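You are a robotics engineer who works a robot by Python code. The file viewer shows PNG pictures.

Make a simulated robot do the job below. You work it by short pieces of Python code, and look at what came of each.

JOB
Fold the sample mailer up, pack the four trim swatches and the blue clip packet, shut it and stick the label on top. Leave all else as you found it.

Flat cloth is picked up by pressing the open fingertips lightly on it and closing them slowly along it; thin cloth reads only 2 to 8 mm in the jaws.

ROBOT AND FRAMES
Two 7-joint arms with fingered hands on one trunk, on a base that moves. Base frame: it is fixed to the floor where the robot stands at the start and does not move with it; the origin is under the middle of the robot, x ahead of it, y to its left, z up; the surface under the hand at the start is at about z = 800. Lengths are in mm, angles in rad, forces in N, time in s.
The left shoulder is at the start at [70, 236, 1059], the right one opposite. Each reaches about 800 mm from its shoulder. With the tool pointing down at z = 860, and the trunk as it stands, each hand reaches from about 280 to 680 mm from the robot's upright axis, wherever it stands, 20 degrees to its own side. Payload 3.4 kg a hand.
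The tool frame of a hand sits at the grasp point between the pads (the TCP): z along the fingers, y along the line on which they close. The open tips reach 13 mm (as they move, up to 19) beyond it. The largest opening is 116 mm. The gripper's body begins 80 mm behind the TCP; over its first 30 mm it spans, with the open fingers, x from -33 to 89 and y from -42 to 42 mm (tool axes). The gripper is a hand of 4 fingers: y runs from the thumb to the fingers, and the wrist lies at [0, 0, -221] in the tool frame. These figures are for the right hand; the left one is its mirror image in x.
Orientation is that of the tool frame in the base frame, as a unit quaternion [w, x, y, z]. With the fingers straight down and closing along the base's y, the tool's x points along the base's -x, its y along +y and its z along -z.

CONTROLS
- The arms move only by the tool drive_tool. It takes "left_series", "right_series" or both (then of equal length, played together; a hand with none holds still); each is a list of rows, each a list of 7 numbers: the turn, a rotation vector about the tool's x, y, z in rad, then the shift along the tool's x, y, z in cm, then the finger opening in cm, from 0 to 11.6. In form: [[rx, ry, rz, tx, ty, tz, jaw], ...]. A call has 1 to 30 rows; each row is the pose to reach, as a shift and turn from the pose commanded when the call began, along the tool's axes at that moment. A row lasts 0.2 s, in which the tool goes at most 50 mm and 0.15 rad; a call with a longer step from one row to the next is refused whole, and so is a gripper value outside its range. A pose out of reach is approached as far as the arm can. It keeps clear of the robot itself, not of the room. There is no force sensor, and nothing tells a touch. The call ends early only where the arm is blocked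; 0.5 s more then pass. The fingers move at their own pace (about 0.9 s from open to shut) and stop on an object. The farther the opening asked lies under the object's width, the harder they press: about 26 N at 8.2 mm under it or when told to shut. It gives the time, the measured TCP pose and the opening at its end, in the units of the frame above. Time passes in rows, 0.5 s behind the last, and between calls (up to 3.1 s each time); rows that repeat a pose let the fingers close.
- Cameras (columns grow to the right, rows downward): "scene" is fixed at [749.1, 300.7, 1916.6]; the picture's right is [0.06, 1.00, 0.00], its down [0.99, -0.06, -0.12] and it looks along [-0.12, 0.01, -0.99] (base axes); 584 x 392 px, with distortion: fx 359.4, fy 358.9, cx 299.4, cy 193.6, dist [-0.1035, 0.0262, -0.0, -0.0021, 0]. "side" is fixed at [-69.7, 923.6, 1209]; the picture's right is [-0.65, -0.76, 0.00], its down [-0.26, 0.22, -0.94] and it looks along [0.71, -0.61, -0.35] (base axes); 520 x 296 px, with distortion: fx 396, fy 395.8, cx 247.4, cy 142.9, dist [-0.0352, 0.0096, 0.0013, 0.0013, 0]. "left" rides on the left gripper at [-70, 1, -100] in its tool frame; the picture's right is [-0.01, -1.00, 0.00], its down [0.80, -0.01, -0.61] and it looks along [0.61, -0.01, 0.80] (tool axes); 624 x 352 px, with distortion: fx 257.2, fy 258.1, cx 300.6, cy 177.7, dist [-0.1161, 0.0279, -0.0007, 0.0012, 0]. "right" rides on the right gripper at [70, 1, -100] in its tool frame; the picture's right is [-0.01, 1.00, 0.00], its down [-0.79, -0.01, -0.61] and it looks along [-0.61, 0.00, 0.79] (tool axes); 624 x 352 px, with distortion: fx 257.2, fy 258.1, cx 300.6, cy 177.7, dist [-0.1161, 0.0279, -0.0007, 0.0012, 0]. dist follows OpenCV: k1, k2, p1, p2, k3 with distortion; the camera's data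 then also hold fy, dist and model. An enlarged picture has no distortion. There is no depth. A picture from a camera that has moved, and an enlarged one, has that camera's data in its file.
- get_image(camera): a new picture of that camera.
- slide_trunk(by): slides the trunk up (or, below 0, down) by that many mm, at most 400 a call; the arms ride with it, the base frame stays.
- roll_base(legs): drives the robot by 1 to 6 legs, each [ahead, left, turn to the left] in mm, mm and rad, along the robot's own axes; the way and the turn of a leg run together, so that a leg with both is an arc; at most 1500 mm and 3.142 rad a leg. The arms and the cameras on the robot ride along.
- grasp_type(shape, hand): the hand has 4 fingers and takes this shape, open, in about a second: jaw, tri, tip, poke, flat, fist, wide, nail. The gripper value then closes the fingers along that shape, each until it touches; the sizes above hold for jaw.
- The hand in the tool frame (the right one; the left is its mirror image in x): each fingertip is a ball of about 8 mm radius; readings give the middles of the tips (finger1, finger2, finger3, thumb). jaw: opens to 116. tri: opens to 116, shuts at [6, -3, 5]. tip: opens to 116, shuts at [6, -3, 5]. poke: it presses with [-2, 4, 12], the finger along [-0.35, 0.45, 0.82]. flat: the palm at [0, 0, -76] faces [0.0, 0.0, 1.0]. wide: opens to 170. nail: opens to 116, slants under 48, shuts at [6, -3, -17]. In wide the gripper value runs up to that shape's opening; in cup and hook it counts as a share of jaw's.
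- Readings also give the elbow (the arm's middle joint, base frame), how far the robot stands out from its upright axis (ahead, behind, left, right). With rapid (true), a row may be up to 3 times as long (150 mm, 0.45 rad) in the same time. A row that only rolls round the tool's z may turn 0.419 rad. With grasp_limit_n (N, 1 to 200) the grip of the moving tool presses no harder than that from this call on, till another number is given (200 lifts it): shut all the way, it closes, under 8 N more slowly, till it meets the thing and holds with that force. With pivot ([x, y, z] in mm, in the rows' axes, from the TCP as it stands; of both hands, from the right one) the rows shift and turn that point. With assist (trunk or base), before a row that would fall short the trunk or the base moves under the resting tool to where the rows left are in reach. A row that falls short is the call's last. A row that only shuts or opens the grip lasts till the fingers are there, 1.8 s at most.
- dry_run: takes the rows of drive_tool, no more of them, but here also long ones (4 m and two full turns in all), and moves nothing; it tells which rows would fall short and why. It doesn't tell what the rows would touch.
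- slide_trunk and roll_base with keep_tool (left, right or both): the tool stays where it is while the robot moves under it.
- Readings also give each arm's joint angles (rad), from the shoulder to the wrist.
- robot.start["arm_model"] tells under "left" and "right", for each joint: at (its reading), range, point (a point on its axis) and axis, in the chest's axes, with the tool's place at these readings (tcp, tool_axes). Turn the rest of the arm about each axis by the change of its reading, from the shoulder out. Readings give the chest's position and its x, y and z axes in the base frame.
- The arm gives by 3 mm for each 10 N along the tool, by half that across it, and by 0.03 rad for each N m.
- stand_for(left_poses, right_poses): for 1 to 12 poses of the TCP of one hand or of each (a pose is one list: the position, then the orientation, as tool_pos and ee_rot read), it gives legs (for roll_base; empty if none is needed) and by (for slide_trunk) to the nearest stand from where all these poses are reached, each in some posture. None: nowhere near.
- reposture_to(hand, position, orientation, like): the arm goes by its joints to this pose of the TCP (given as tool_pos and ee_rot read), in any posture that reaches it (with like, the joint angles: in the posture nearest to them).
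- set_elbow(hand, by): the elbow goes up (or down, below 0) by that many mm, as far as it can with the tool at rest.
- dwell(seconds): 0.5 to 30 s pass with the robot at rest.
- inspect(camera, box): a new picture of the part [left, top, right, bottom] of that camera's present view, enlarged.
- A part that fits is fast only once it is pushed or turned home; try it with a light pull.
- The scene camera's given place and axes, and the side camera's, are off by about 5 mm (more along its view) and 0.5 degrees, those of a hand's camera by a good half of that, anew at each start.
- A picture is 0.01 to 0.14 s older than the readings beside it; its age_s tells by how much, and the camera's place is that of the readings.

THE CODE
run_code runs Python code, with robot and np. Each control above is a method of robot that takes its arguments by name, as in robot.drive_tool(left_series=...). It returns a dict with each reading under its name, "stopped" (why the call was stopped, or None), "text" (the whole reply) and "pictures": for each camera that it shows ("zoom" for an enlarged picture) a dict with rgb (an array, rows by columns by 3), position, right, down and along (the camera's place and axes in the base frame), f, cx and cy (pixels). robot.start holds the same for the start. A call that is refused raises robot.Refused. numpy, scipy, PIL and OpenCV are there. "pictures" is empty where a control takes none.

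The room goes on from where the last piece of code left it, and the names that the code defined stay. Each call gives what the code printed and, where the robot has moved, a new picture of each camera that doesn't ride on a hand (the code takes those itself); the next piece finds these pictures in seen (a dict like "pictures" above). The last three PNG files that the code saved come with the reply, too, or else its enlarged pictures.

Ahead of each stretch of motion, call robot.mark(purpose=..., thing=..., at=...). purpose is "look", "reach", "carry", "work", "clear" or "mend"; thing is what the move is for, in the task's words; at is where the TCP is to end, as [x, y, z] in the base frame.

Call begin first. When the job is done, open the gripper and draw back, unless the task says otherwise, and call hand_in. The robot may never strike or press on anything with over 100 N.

Request:
begin()

```text
The code runs in /workdir/runs/start0.
time_s: 0.0
left_tool_pos: [293.4, 350.6, 967.6]
left_ee_rot: [-0.002, 0.0, 1.0, -0.001]
left_finger_gap: 115.8
left_shape: jaw
left_fingertips: [[-19.6, 66.2, 4.6], [19.1, 65.9, 4.7], [18.5, -67.1, 4.0], [-19.3, -65.6, 5.5]]
left_joint angles: [-0.717, 1.459, 1.26, 2.335, 1.902, -2.012, 2.314]
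left_elbow: [74.8, 513.1, 1050.8]
right_tool_pos: [409.6, -23.2, 1002.3]
right_ee_rot: [-0.001, 0.0, 1.0, -0.001]
right_finger_gap: 116.1
right_shape: jaw
right_fingertips: [[18.7, 65.4, 4.5], [-18.6, 65.9, 4.7], [-19.0, -66.2, 4.5], [18.9, -66.0, 4.6]]
right_joint angles: [1.651, 0.295, -1.147, 1.663, -1.442, 2.007, 2.985]
right_elbow: [333.4, -292.5, 1093.2]
trunk travel left (down, up): [-566.0, 374.0]
robot x, y, heading: [1.3, -3.2, -0.001]
stands out: [451.0, 263.0, 578.0, 357.0]
chest position: [2.0, 1.2, 1058.3]
chest axes: [[1.0, 0.0, -0.0021], [0.0, 1.0, -0.0013], [0.0021, 0.0013, 1.0]]
at 0 s; pictures: scene, side
```

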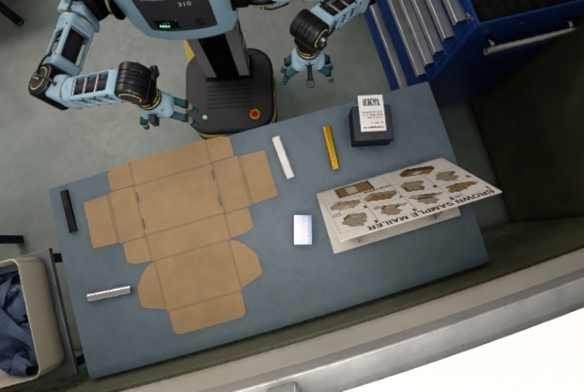

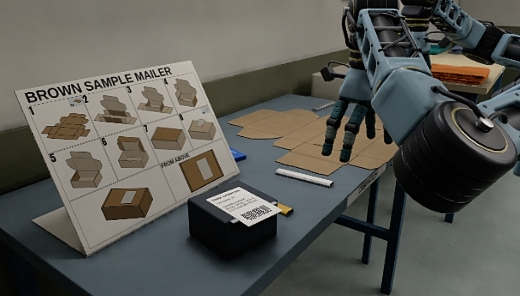

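```python
from PIL import Image
import json
print(robot.start.keys())
print(robot.start['arm_model'])
def save(p,name,s=1):
    im=Image.fromarray(p['rgb'])
    if s!=1: im=im.resize((int(im.width*s),int(im.height*s)),Image.LANCZOS)
    im.save(name)
r=robot.inspect(camera='side',box=[10,50,250,260]); z=r['pictures']['zoom']; print(z['rgb'].shape,{k:v for k,v in z.items() if k!='rgb'}); save(z,'a.png')
r=robot.inspect(camera='scene',box=[50,110,330,360]); z=r['pictures']['zoom']; print(z['rgb'].shape); save(z,'b.png')
r=robot.inspect(camera='scene',box=[260,80,520,270]); z=r['pictures']['zoom']; save(z,'c.png')
```

```text
dict_keys(['stopped', 'text', 'time_s', 'left_tool_pos', 'left_ee_rot', 'left_finger_gap', 'left_shape', 'left_fingertips', 'left_joint angles', 'left_elbow', 'right_tool_pos', 'right_ee_rot', 'right_finger_gap', 'right_shape', 'right_fingertips', 'right_joint angles', 'right_elbow', 'trunk travel left (down, up)', 'robot x, y, heading', 'stands out', 'chest position', 'chest axes', 'pictures', 'arm_model'])
{'left': {'at': [-0.71663, 1.45962, 1.26013, 2.33543, 1.90154, -2.01236, 2.31378], 'range': [[-1.15192, 2.96706], [-0.40143, 2.56563], [-2.56563, 2.56563], [0.03491, 2.51327], [-2.86234, 2.86234], [-2.00713, 2.00713], [-3.00197, 3.00197]], 'point': [[67.8, 167.8, 0.4], [67.8, 234.7, 0.5], [61.8, 316.3, -6.2], [72.3, 509.6, -7.3], [152.2, 472.8, 42.8], [289.3, 346.4, 131.3], [289.5, 346.5, 76.3]], 'axis': [[0.0, -1.0, -0.0013], [0.7554, 0.0008, -0.6552], [0.0727, -0.9939, 0.0825], [0.5202, -0.0328, -0.8534], [-0.6644, 0.6124, -0.4285], [-0.6765, -0.7364, -0.0035], [-0.0032, -0.0017, 1.0]], 'slides': [False, False, False, False, False, False, False], 'tcp': [290.0, 346.8, -90.1], 'tool_axes': [[-1.0, 0.0, -0.0032], [0.0, 1.0, 0.0017], [0.0032, 0.0017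, -1.0]]}, 'right': {'at': [1.65178, 0.29548, -1.14633, 1.66365, -1.44234, 2.00695, 2.98416], 'range': [[-1.15192, 2.96706], [-0.40143, 2.56563], [-2.56563, 2.56563], [0.03491, 2.51327], [-2.86234, 2.86234], [-2.00713, 2.00713], [-3.00197, 3.00197]], 'point': [[67.8, -170.5, 0.0], [67.8, -237.4, -0.1], [146.0, -261.3, 6.4], [335.1, -292.1, 34.0], [376.6, -211.3, 78.6], [405.7, -26.7, 166.2], [405.9, -26.6, 111.2]], 'axis': [[0.0, -1.0, -0.0013], [0.083, 0.0013, -0.9966], [0.9534, -0.2913, 0.079], [-0.1951, -0.3951, 0.8977], [0.1408, 0.8945, 0.4243], [-0.9876, 0.1569, -0.003], [0.0032, 0.0015, -1.0]], 'slides': [False, False, False, False, False, False, False], 'tcp': [406.4, -26.3, -55.3], 'tool_axes': [[-1.0, 0.0001, -0.0032], [0.0001, 1.0, 0.0015], [0.0032, 0.0015, -1.0]]}}
(295, 520, 3) {'position': array([ -69.7,  923.6, 1209. ]), 'right': array([-0.649 , -0.7608,  0.    ]), 'down': array([-0.2636,  0.2249, -0.9381]), 'along': array([ 0.7136, -0.6088, -0.3465]), 'f': 548.2, 'cx': 386.4, 'cy': 130.9, 'age_s': 0.075}
(391, 584, 3)
at 0 s; pictures: a.png, b.png, c.png
```

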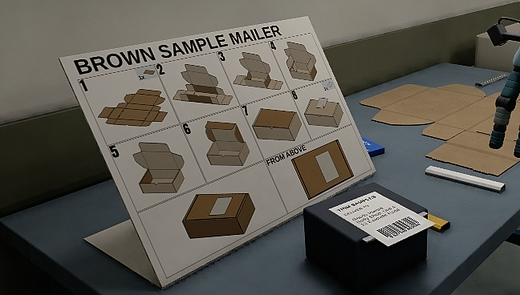

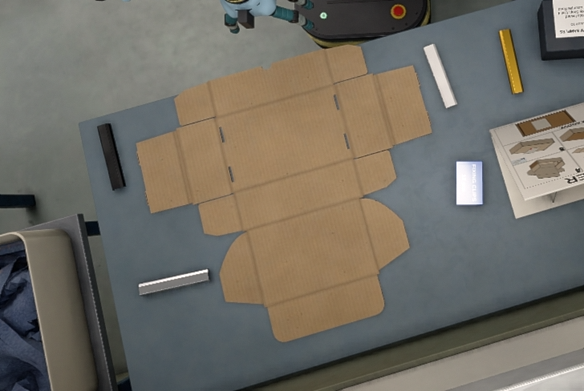

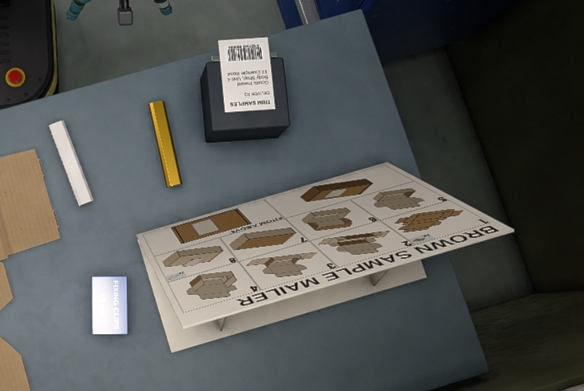

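```python
def zoom(cam,box,name=None,s=2):
    r=robot.inspect(camera=cam,box=box); z=r['pictures']['zoom']
    if name: save(z,name,s)
    return z
zoom('side',[25,85,125,145],'a.png',2.5)
zoom('side',[115,70,215,130],'b.png',2.5)
zoom('side',[50,130,160,195],'c.png',2.5)
```

```text
at 0 s; pictures: a.png, b.png, c.png
```

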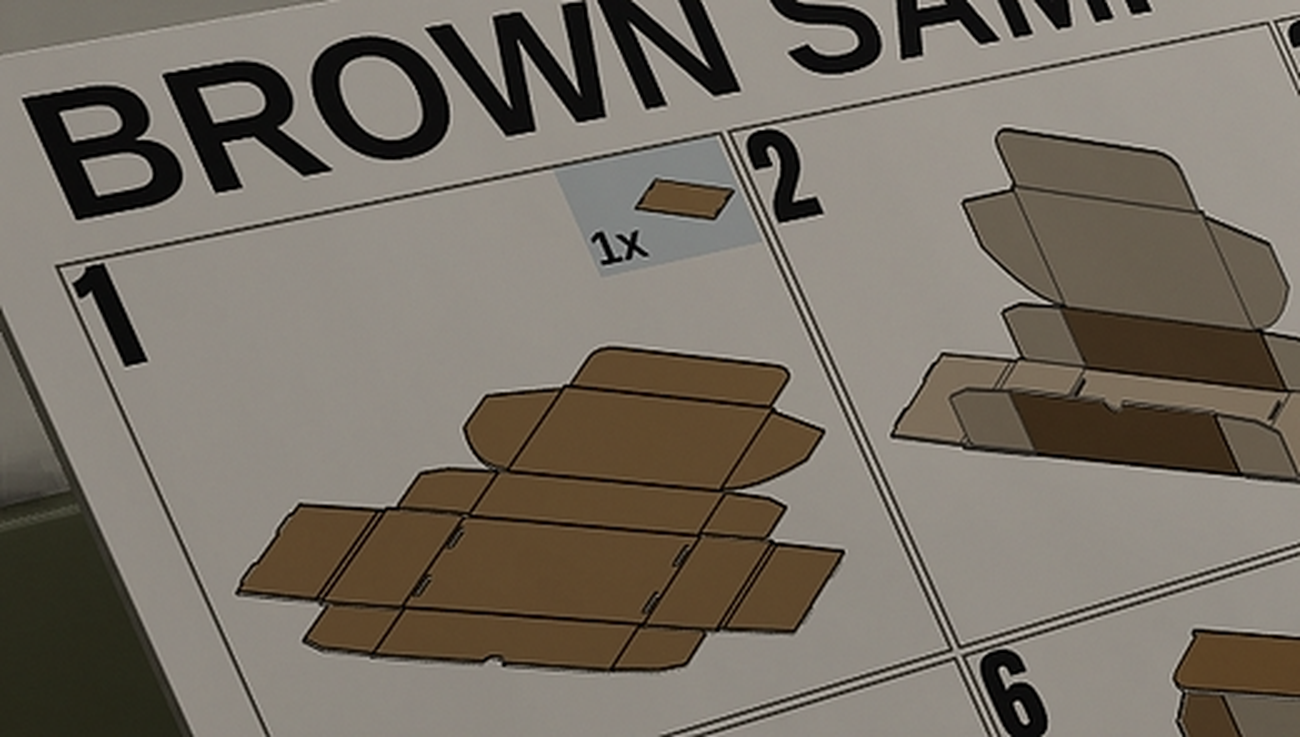

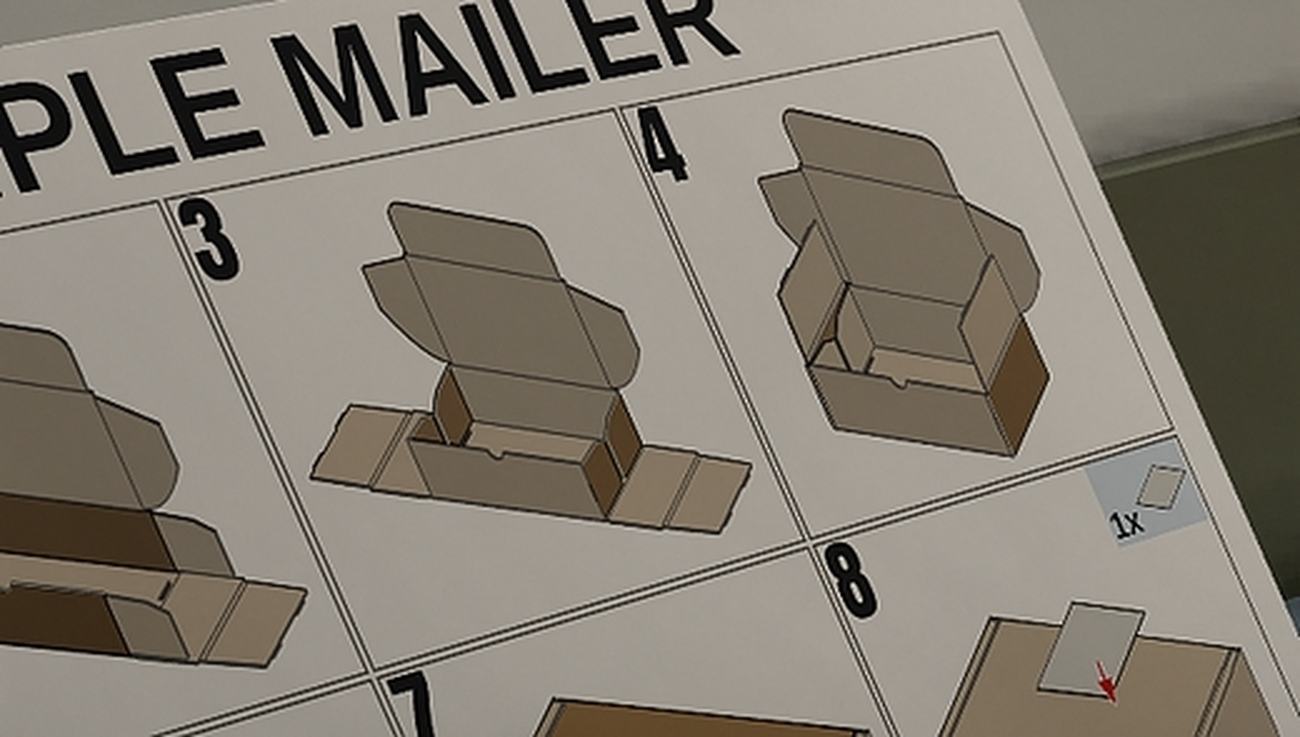

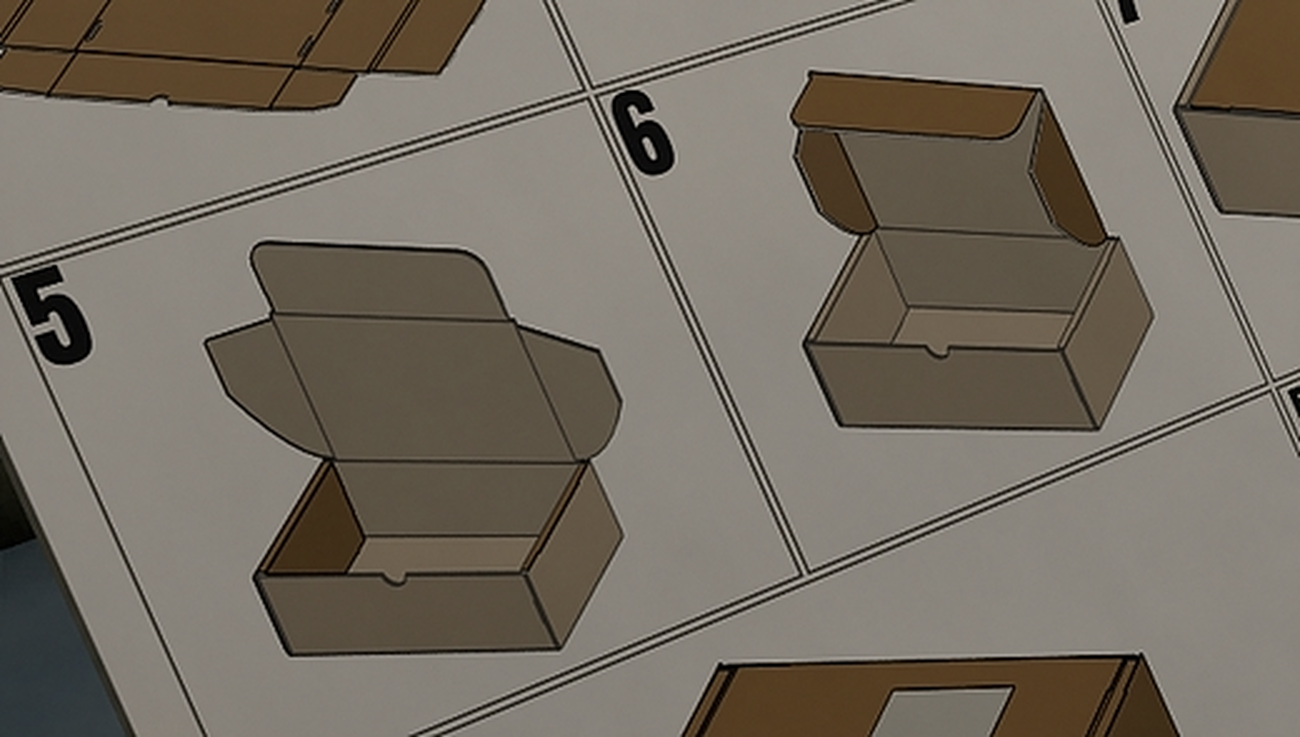

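```python
zoom('side',[140,105,230,160],'a.png',2.5)
zoom('side',[90,140,240,230],'b.png',2.5)
zoom('side',[180,170,310,260],'c.png',2.5)
```

```text
at 0 s; pictures: a.png, b.png, c.png
```

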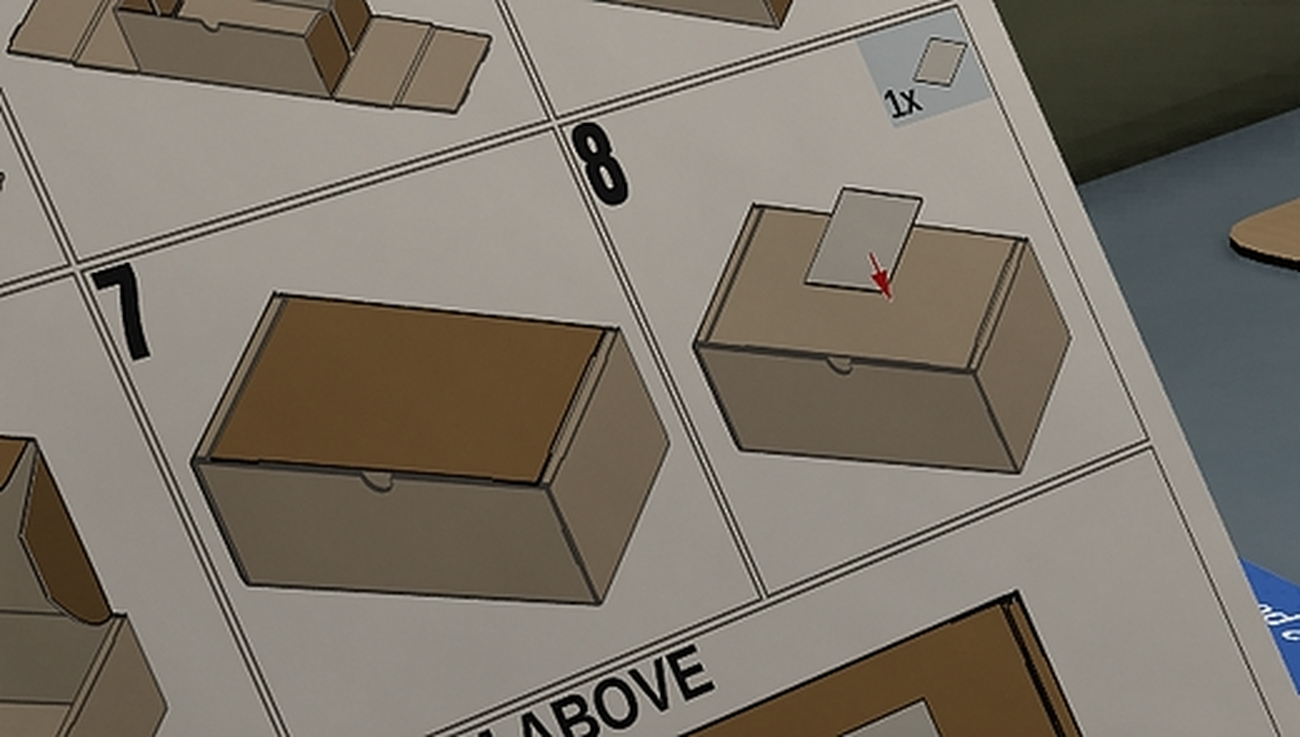

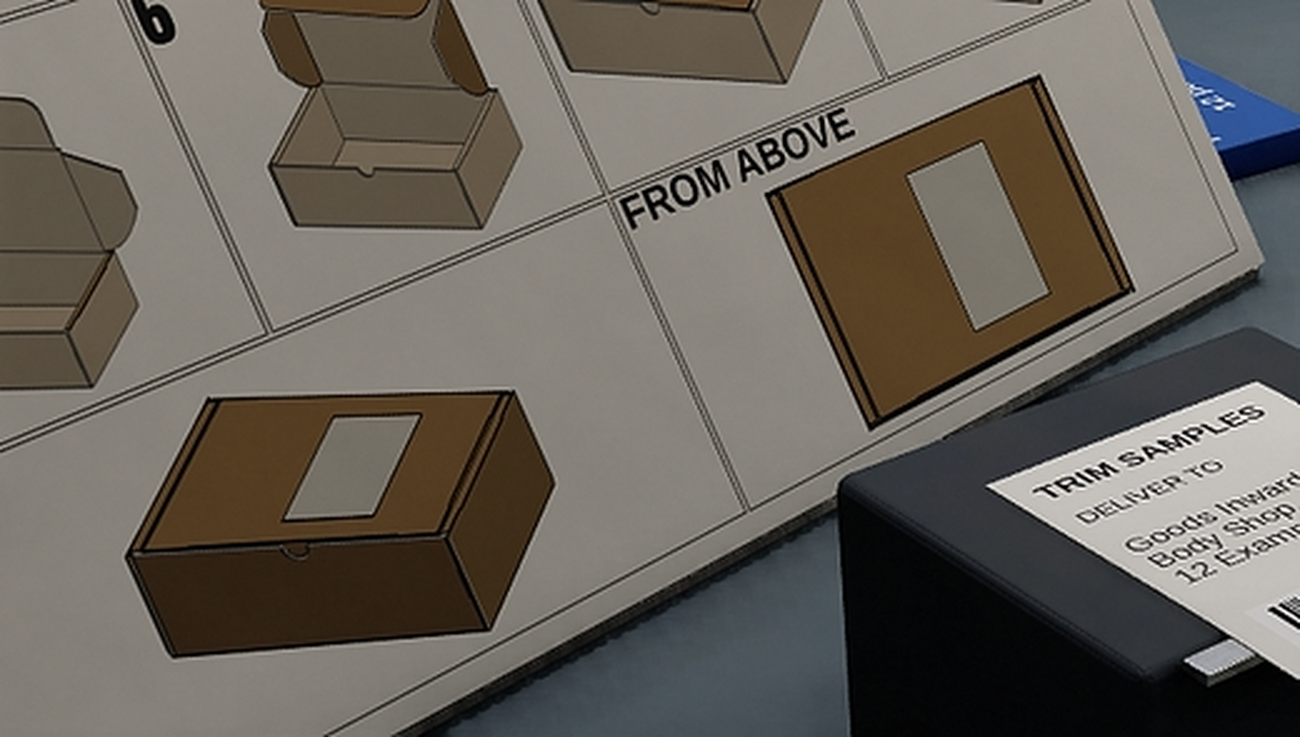

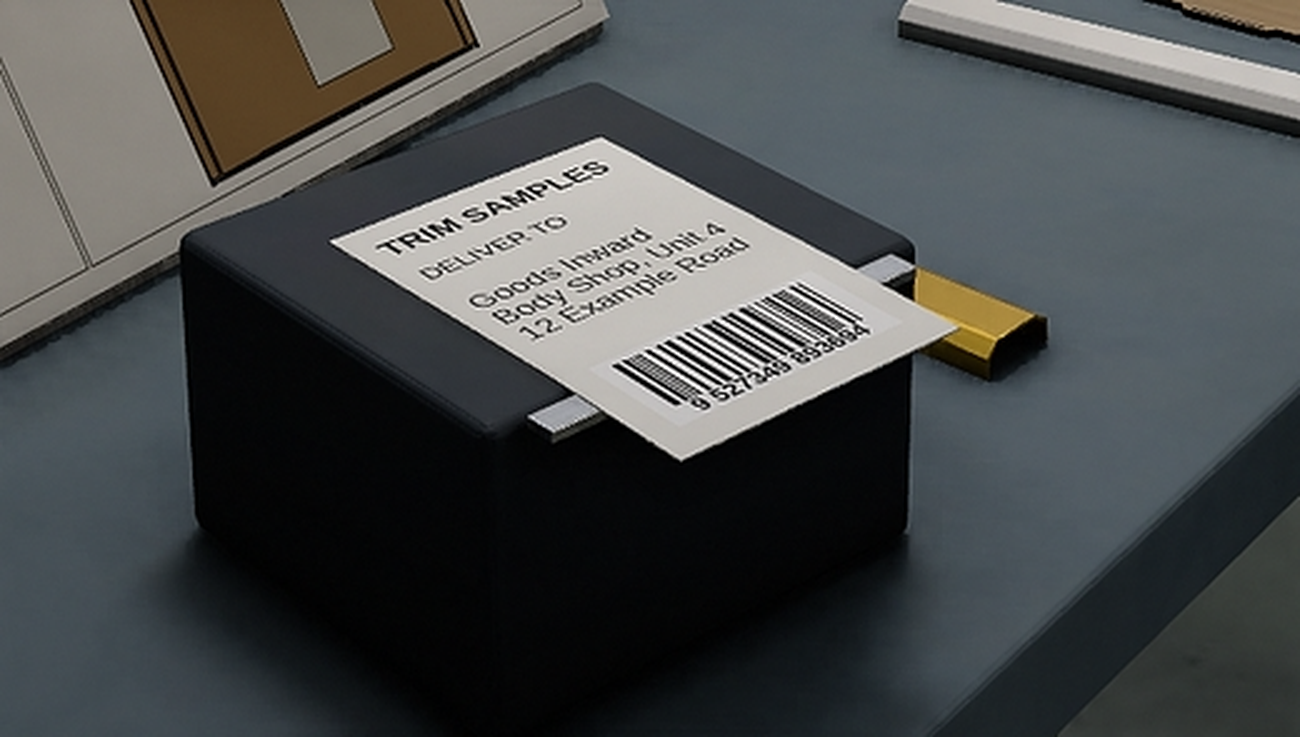

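```python
import cv2
from scipy.spatial.transform import Rotation as Rot
def proj(p,P):
    P=np.asarray(P,float); d=P-np.array(p['position'])
    x=d@np.array(p['right']); y=d@np.array(p['down']); z=d@np.array(p['along'])
    x=x/z;y=y/z
    fy=p.get('fy',p['f'])
    if p.get('dist') is not None:
        k1,k2,p1,p2,k3=p['dist']; r2=x*x+y*y; k=1+k1*r2+k2*r2*r2+k3*r2**3
        x,y=x*k+2*p1*x*y+p2*(r2+2*x*x), y*k+p1*(r2+2*y*y)+2*p2*x*y
    return np.stack([p['cx']+p['f']*x,p['cy']+fy*y],-1)
def ray(p,u,v):
    fy=p.get('fy',p['f'])
    x=(u-p['cx'])/p['f'];y=(v-p['cy'])/fy
    if p.get('dist') is not None:
        q=cv2.undistortPointsIter(np.array([[[x,y]]],float),np.eye(3),np.array(p['dist'],float),None,None,(3,100,1e-10))[0,0]; x,y=q
    d=np.array(p['along'])+x*np.array(p['right'])+y*np.array(p['down'])
    return np.array(p['position'],float),d/np.linalg.norm(d)
def hit(p,u,v,z):
    o,d=ray(p,u,v); return o+d*(z-o[2])/d[2]
def tri(rays):
    A=np.zeros((3,3));b=np.zeros(3)
    for o,d in rays:
        M=np.eye(3)-np.outer(d,d);A+=M;b+=M@o
    X=np.linalg.solve(A,b)
    return X,[np.linalg.norm((np.eye(3)-np.outer(d,d))@(X-o)) for o,d in rays]
print({k:v for k,v in robot.start['pictures']['scene'].items() if k!='rgb'})
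tiles=[]
for u in range(40,420,85):
    for v in range(80,350,55):
        tiles.append(zoom('scene',[u,v,u+97,v+65]))
def ortho(tiles,O,ex,ey,a0,a1,b0,b1,s):
    # image right = ex axis, image up = ey axis
    aa=np.arange(a0,a1,1/s);bb=np.arange(b1,b0,-1/s)
    A,B=np.meshgrid(aa,bb); P=np.array(O)+A[...,None]*np.array(ex)+B[...,None]*np.array(ey)
    out=np.zeros(A.shape+(3,));W=np.zeros(A.shape)
    for t in tiles:
        uv=proj(t,P).astype(np.float32);h,w=t['rgb'].shape[:2]
        im=cv2.remap(t['rgb'],uv[...,0],uv[...,1],cv2.INTER_CUBIC)
        wt=np.clip(np.minimum(np.minimum(uv[...,0],w-1-uv[...,0]),np.minimum(uv[...,1],h-1-uv[...,1]))-2,0,None)
        out+=im*wt[...,None];W+=wt
    return (out/np.maximum(W,1e-6)[...,None]).astype(np.uint8)
im=ortho(tiles,[0,0,800],[0,-1,0],[1,0,0],-700,500,250,1150,1.2)
Image.fromarray(im).save('a.png')
```

```text
{'position': array([ 749.1,  300.7, 1916.6]), 'right': array([0.0612, 0.9981, 0.    ]), 'down': array([ 0.9904, -0.0608, -0.1243]), 'along': array([-0.124 ,  0.0076, -0.9922]), 'f': 359.4, 'cx': 299.4, 'cy': 193.6, 'fy': 358.9, 'dist': array([-0.1035,  0.0262, -0.    , -0.0021,  0.    ]), 'model': 'radial', 'age_s': 0.075}
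at 0 s; pictures: a.png
```

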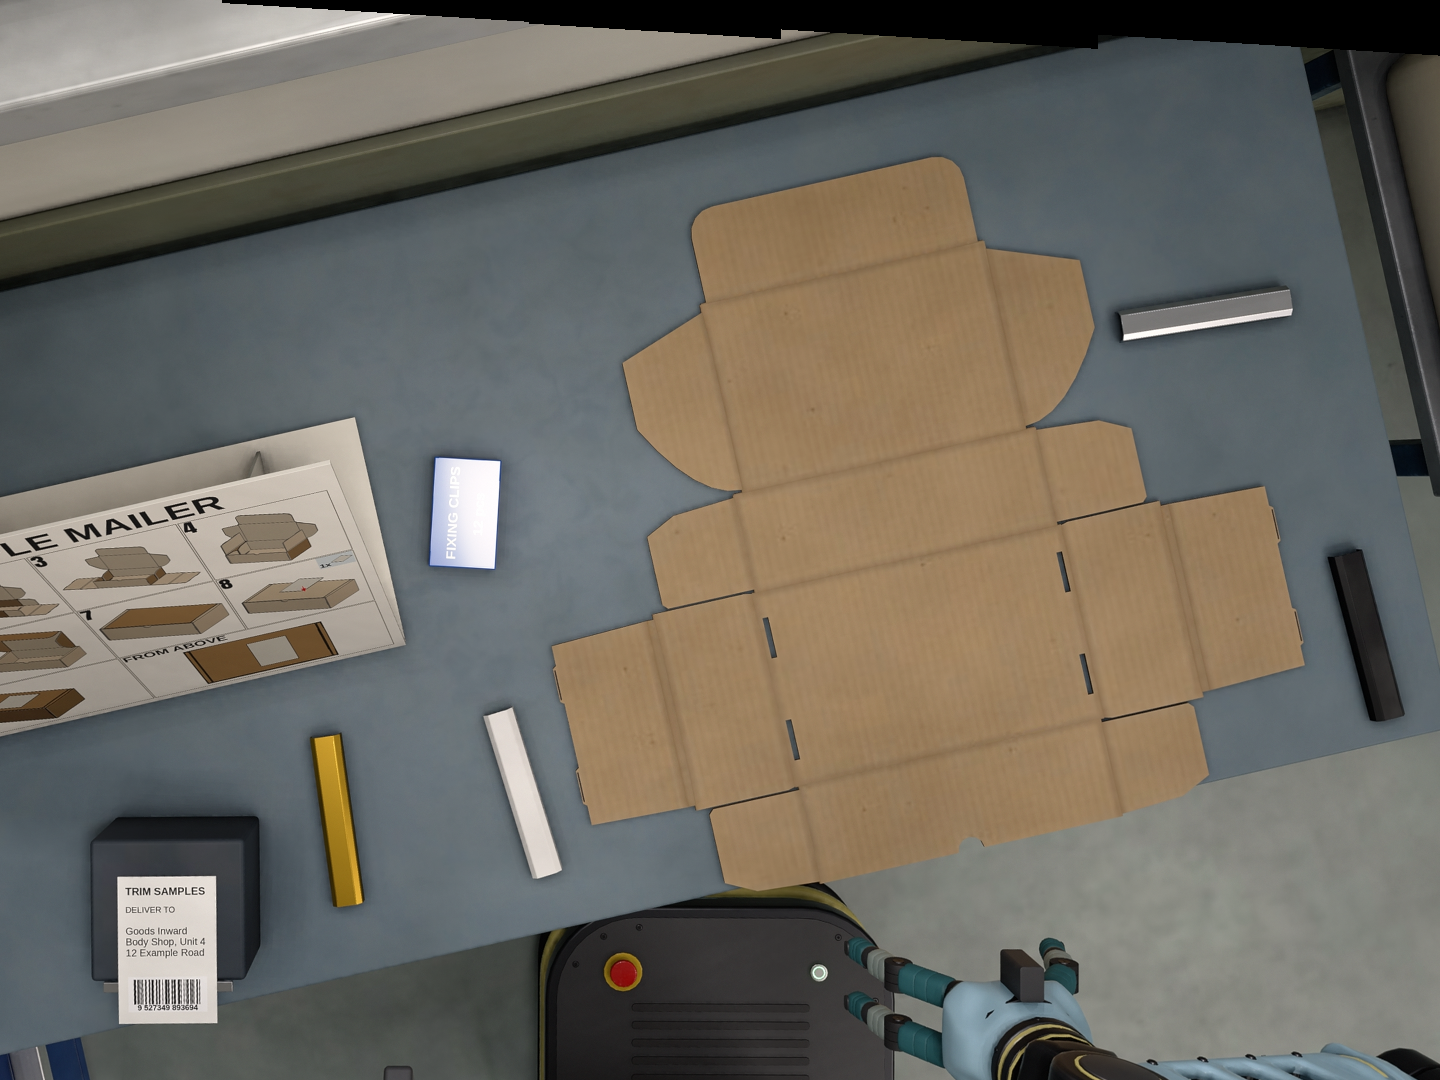

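```python
R0=robot.get_image(camera='right')['pictures']['right']; L0=robot.get_image(camera='left')['pictures']['left']
save(R0,'a.png',2);save(L0,'b.png',2)
print({k:v for k,v in R0.items() if k!='rgb'});print({k:v for k,v in L0.items() if k!='rgb'})
zs=zoom('side',[210,85,410,195],'c.png',2.5)
```

```text
{'position': array([ 340.1,  -22.3, 1101.7]), 'right': array([ 0.0103,  1.    , -0.0033]), 'down': array([ 0.7962, -0.0062,  0.605 ]), 'along': array([ 0.6049, -0.0087, -0.7963]), 'f': 257.2, 'cx': 300.6, 'cy': 177.7, 'fy': 258.1, 'dist': array([-0.1161,  0.0279, -0.0007,  0.0012,  0.    ]), 'model': 'radial', 'age_s': 0.025}
{'position': array([ 364.8,  350.3, 1065.6]), 'right': array([ 0.0094, -1.    ,  0.0011]), 'down': array([-0.7951, -0.0069,  0.6066]), 'along': array([-0.6065, -0.0065, -0.7951]), 'f': 257.2, 'cx': 300.6, 'cy': 177.7, 'fy': 258.1, 'dist': array([-0.1161,  0.0279, -0.0007,  0.0012,  0.    ]), 'model': 'radial', 'age_s': 0.024}
at 0 s; pictures: a.png, b.png, c.png
```

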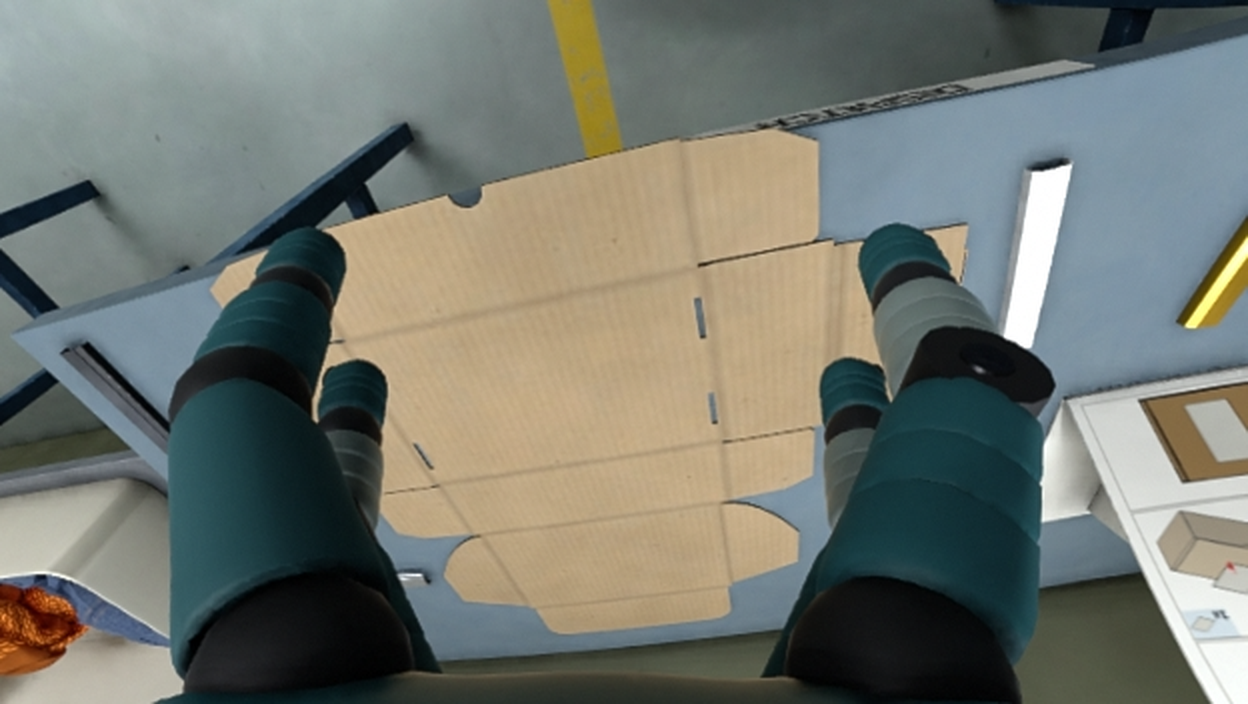

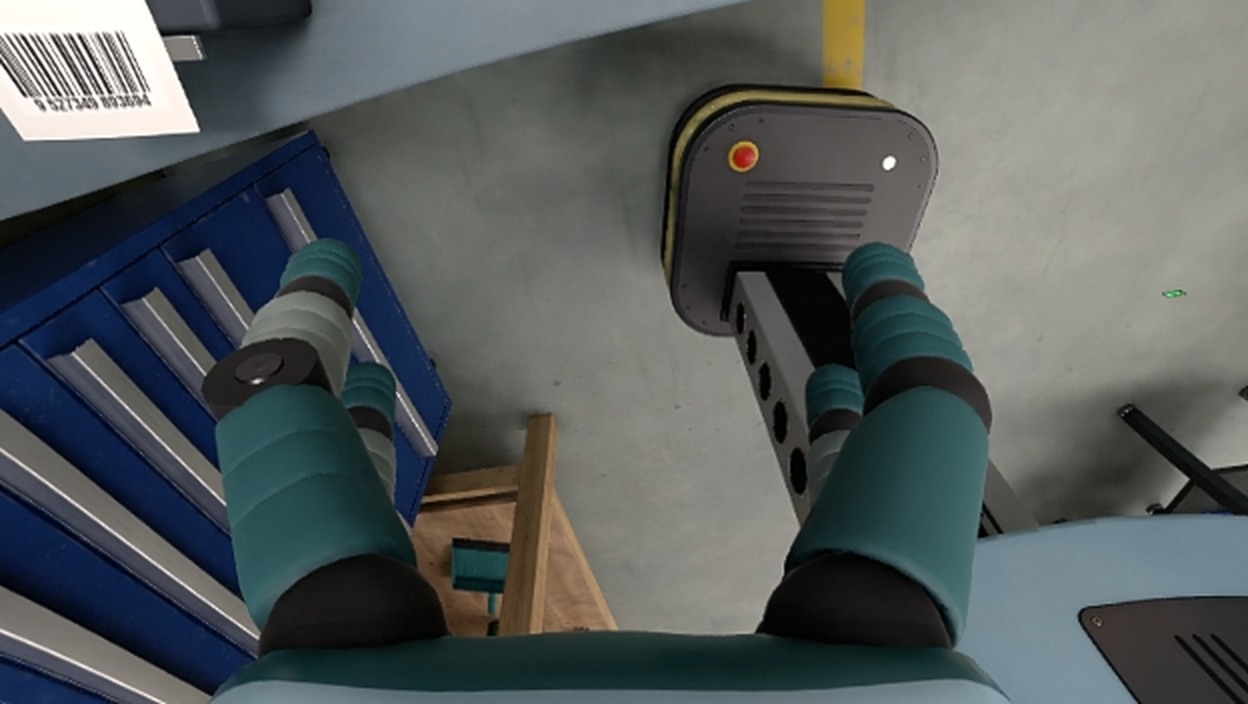

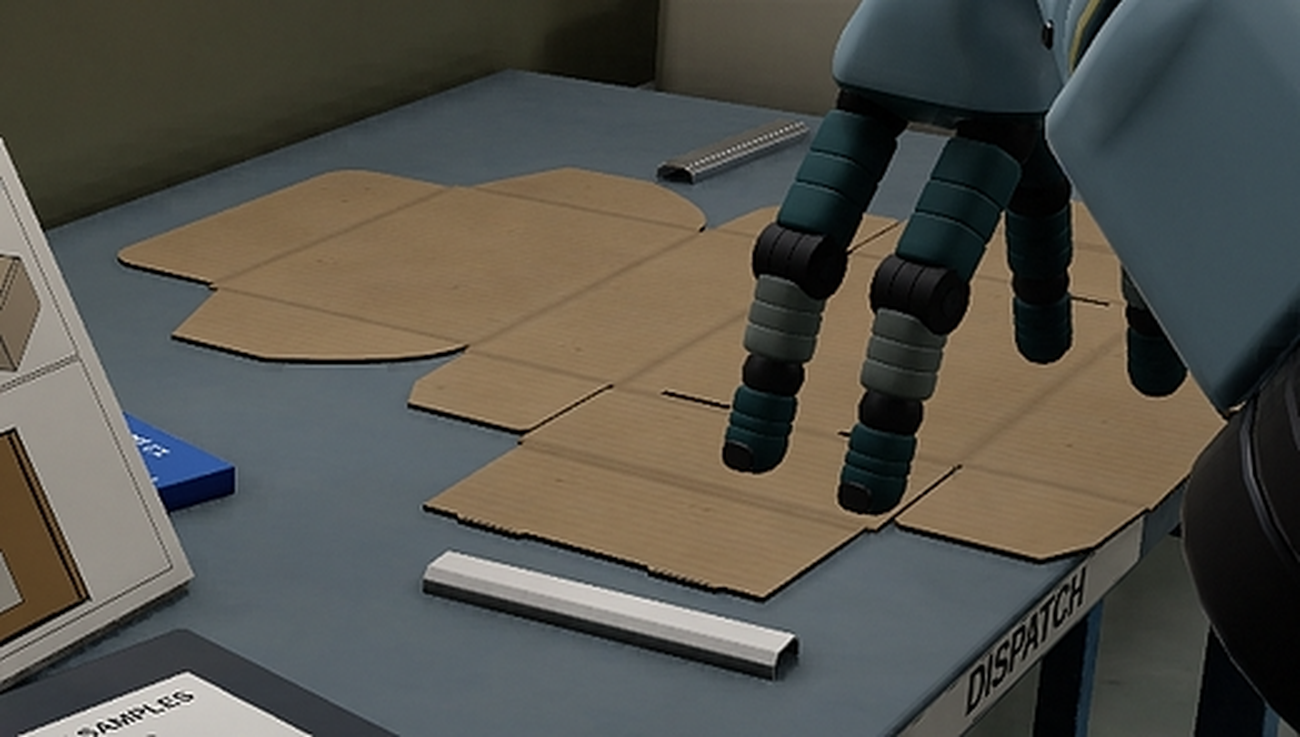

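```python
tR=[zoom('right',[u,v,u+150,v+85]) for u in range(20,480,110) for v in range(40,270,56)]
tS=[zoom('side',[u,v,u+90,v+51]) for u in range(200,420,70) for v in range(90,190,38)]
imR=ortho(tR,[0,0,800],[0,-1,0],[1,0,0],-700,500,250,1150,1.2)
Image.fromarray(imR).save('a.png')
imS=ortho(tS,[0,0,800],[0,-1,0],[1,0,0],-700,500,250,1150,1.2)
Image.fromarray(imS).save('b.png')
```

```text
at 0 s; pictures: a.png, b.png
```

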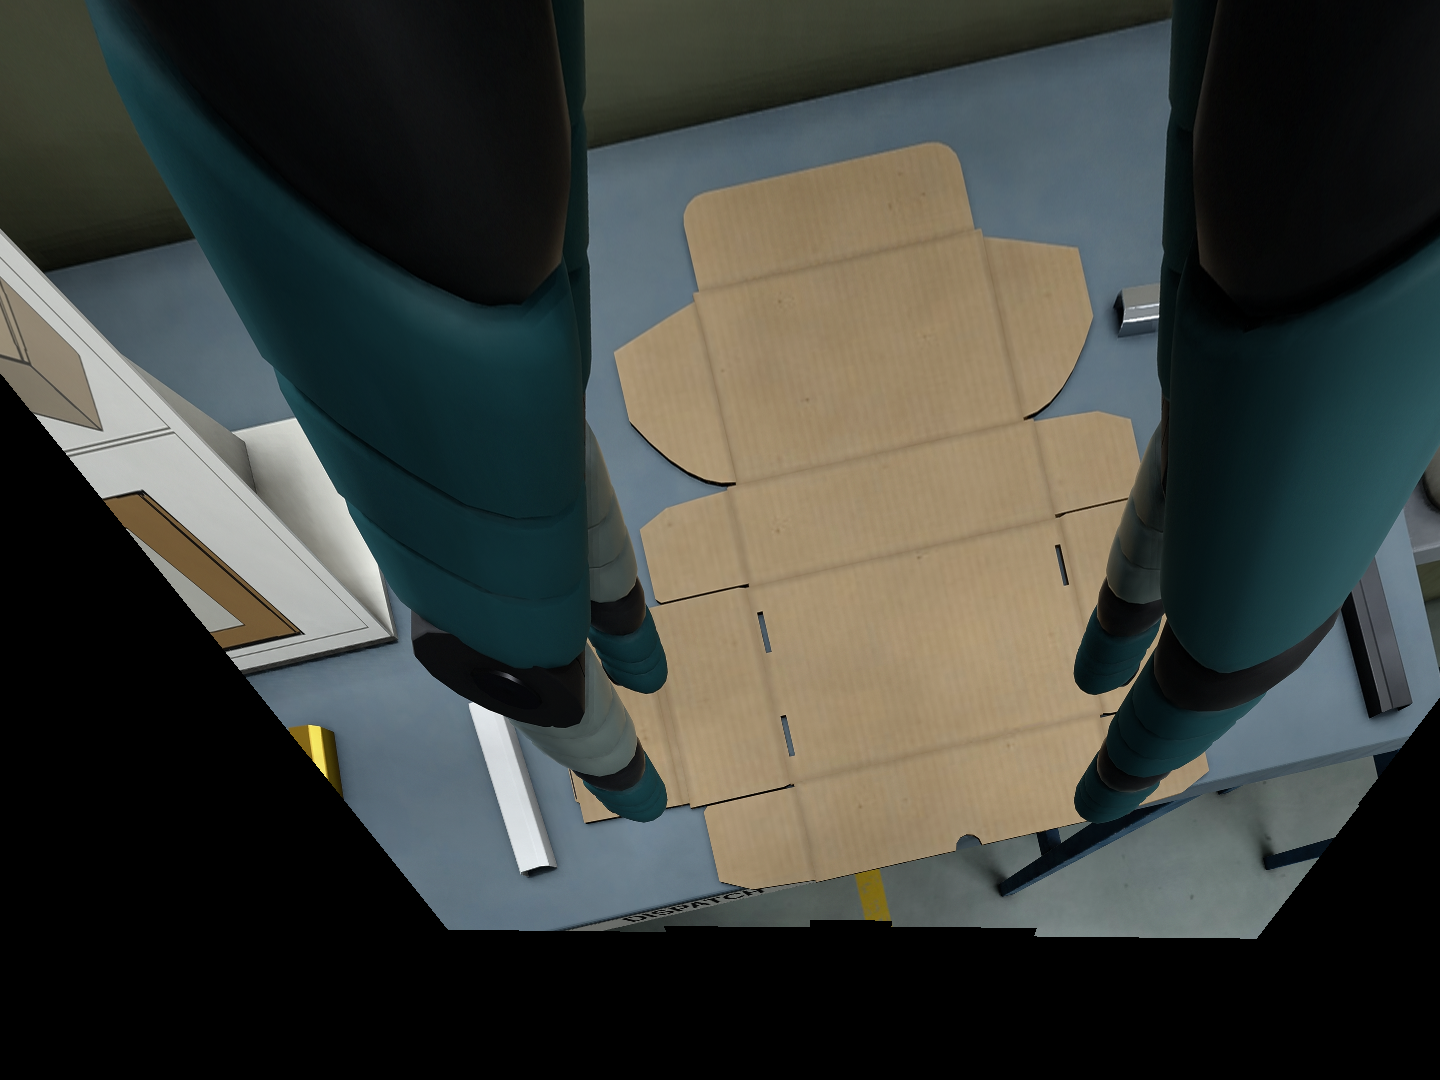

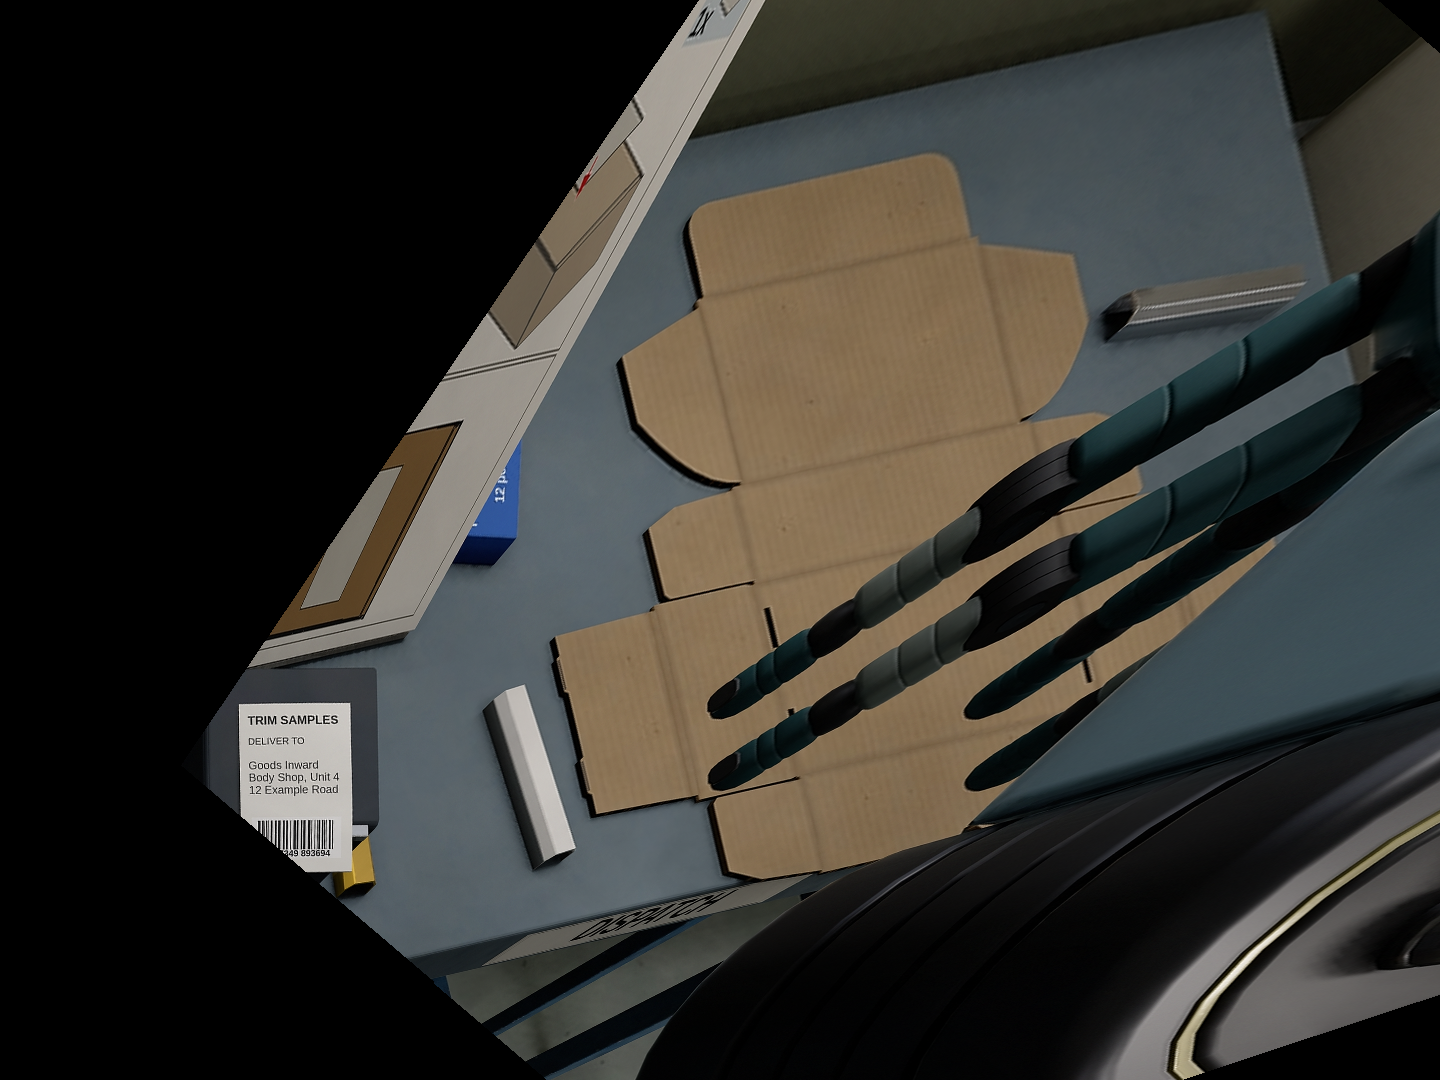

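```python
# matches between orthos by local correlation
imT=im
g=lambda a: cv2.GaussianBlur(cv2.cvtColor(a,cv2.COLOR_RGB2GRAY).astype(np.float32),(0,0),1.0)-cv2.GaussianBlur(cv2.cvtColor(a,cv2.COLOR_RGB2GRAY).astype(np.float32),(0,0),6)
gT,gR,gS=g(imT),g(imR),g(imS)
feats=[(769,637),(793,739),(1063,571),(1086,673),(812,409),(788,314),(931,348),(903,188),(897,219),(865,806),(1013,749),(922,565),(785,534),(971,843),(700,215),(945,160),(984,243),(1080,261),(624,363),(626,668),(729,382),(702,306),(654,742),(1050,300)]
def match(ga,gb,x,y,h=14,s=22):
    t=ga[y-h:y+h+1,x-h:x+h+1]; w=gb[y-h-s:y+h+s+1,x-h-s:x+h+s+1]
    c=cv2.matchTemplate(w,t,cv2.TM_CCOEFF_NORMED); _,m,_,(i,j)=cv2.minMaxLoc(c)
    if 0<i<c.shape[1]-1 and 0<j<c.shape[0]-1:
        di=0.5*(c[j,i-1]-c[j,i+1])/(c[j,i-1]-2*c[j,i]+c[j,i+1]); dj=0.5*(c[j-1,i]-c[j+1,i])/(c[j-1,i]-2*c[j,i]+c[j+1,i])
    else: di=dj=0
    return i+di-s,j+dj-s,m
MM=[]
for x,y in feats:
    a=match(gT,gR,x,y);b=match(gT,gS,x,y); MM.append((a,b)); print((x,y),np.round(a,2),np.round(b,2))
```

```text
(769, 637) [-5.93 -6.28  0.99] [ -0.02 -14.6    0.98]
(793, 739) [-4.95 -2.34  0.99] [  0.8  -16.35   0.36]
(1063, 571) [-2.01 -7.89  1.  ] [ 9.44 -8.33  0.56]
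(1086, 673) [-7.69  1.5   0.62] [-0.01 -4.28  0.79]
(812, 409) [-5.52 -9.96  0.95] [-1.61 -7.85  0.95]
(788, 314) [ -6.05 -12.05   0.97] [-2.45 -6.39  0.9 ]
(931, 348) [ -3.8  -11.01   0.97] [-3.58 -7.08  0.92]
(903, 188) [ -4.42 -14.12   0.92] [-5.25 -4.34  0.92]
(897, 219) [ -4.23 -13.45   0.95] [-4.89 -4.78  0.95]
(865, 806) [-4.02 -3.26  0.95] [  2.3  -11.93   0.93]
(1013, 749) [-2.27 -4.31  0.98] [-1.73 13.11  0.38]
(922, 565) [-3.63 -6.98  0.98] [ 12.97 -13.49   0.43]
(785, 534) [-5.64 -7.74  0.93] [ 0.5  -9.45  0.92]
(971, 843) [-22.    -4.     0.28] [  9.   -22.     0.24]
(700, 215) [ -8.21 -14.14   0.95] [-2.26 -5.33  0.83]
(945, 160) [ -3.92 -15.08   0.96] [-6.38 -3.93  0.94]
(984, 243) [ -2.94 -12.62   0.93] [-6.15 -4.99  0.92]
(1080, 261) [ -1.58 -12.91   0.94] [-6.29 -5.79  0.94]
(624, 363) [ -9.22 -11.12   0.95] [-1.1  -6.63  0.74]
(626, 668) [ 7.17 18.01  0.32] [  3.32 -10.73   0.91]
(729, 382) [ -7.05 -10.57   0.98] [-1.72 -7.75  0.97]
(702, 306) [ -7.59 -11.76   0.91] [-3.51 -4.77  0.86]
(654, 742) [ 22.   -16.     0.55] [  4.02 -11.11   0.97]
(1050, 300) [ -2.17 -11.67   0.95] [-5.68 -7.04  0.94]
at 0 s; pictures: none, as the robot has not moved
```

```python
zoom('side',[305,115,395,167],'a.png',2.5)
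zoom('side',[300,0,520,170],'b.png',2.5)
zoom('scene',[260,20,360,95],'c.png',2.2)
```

```text
at 0 s; pictures: a.png, b.png, c.png
```

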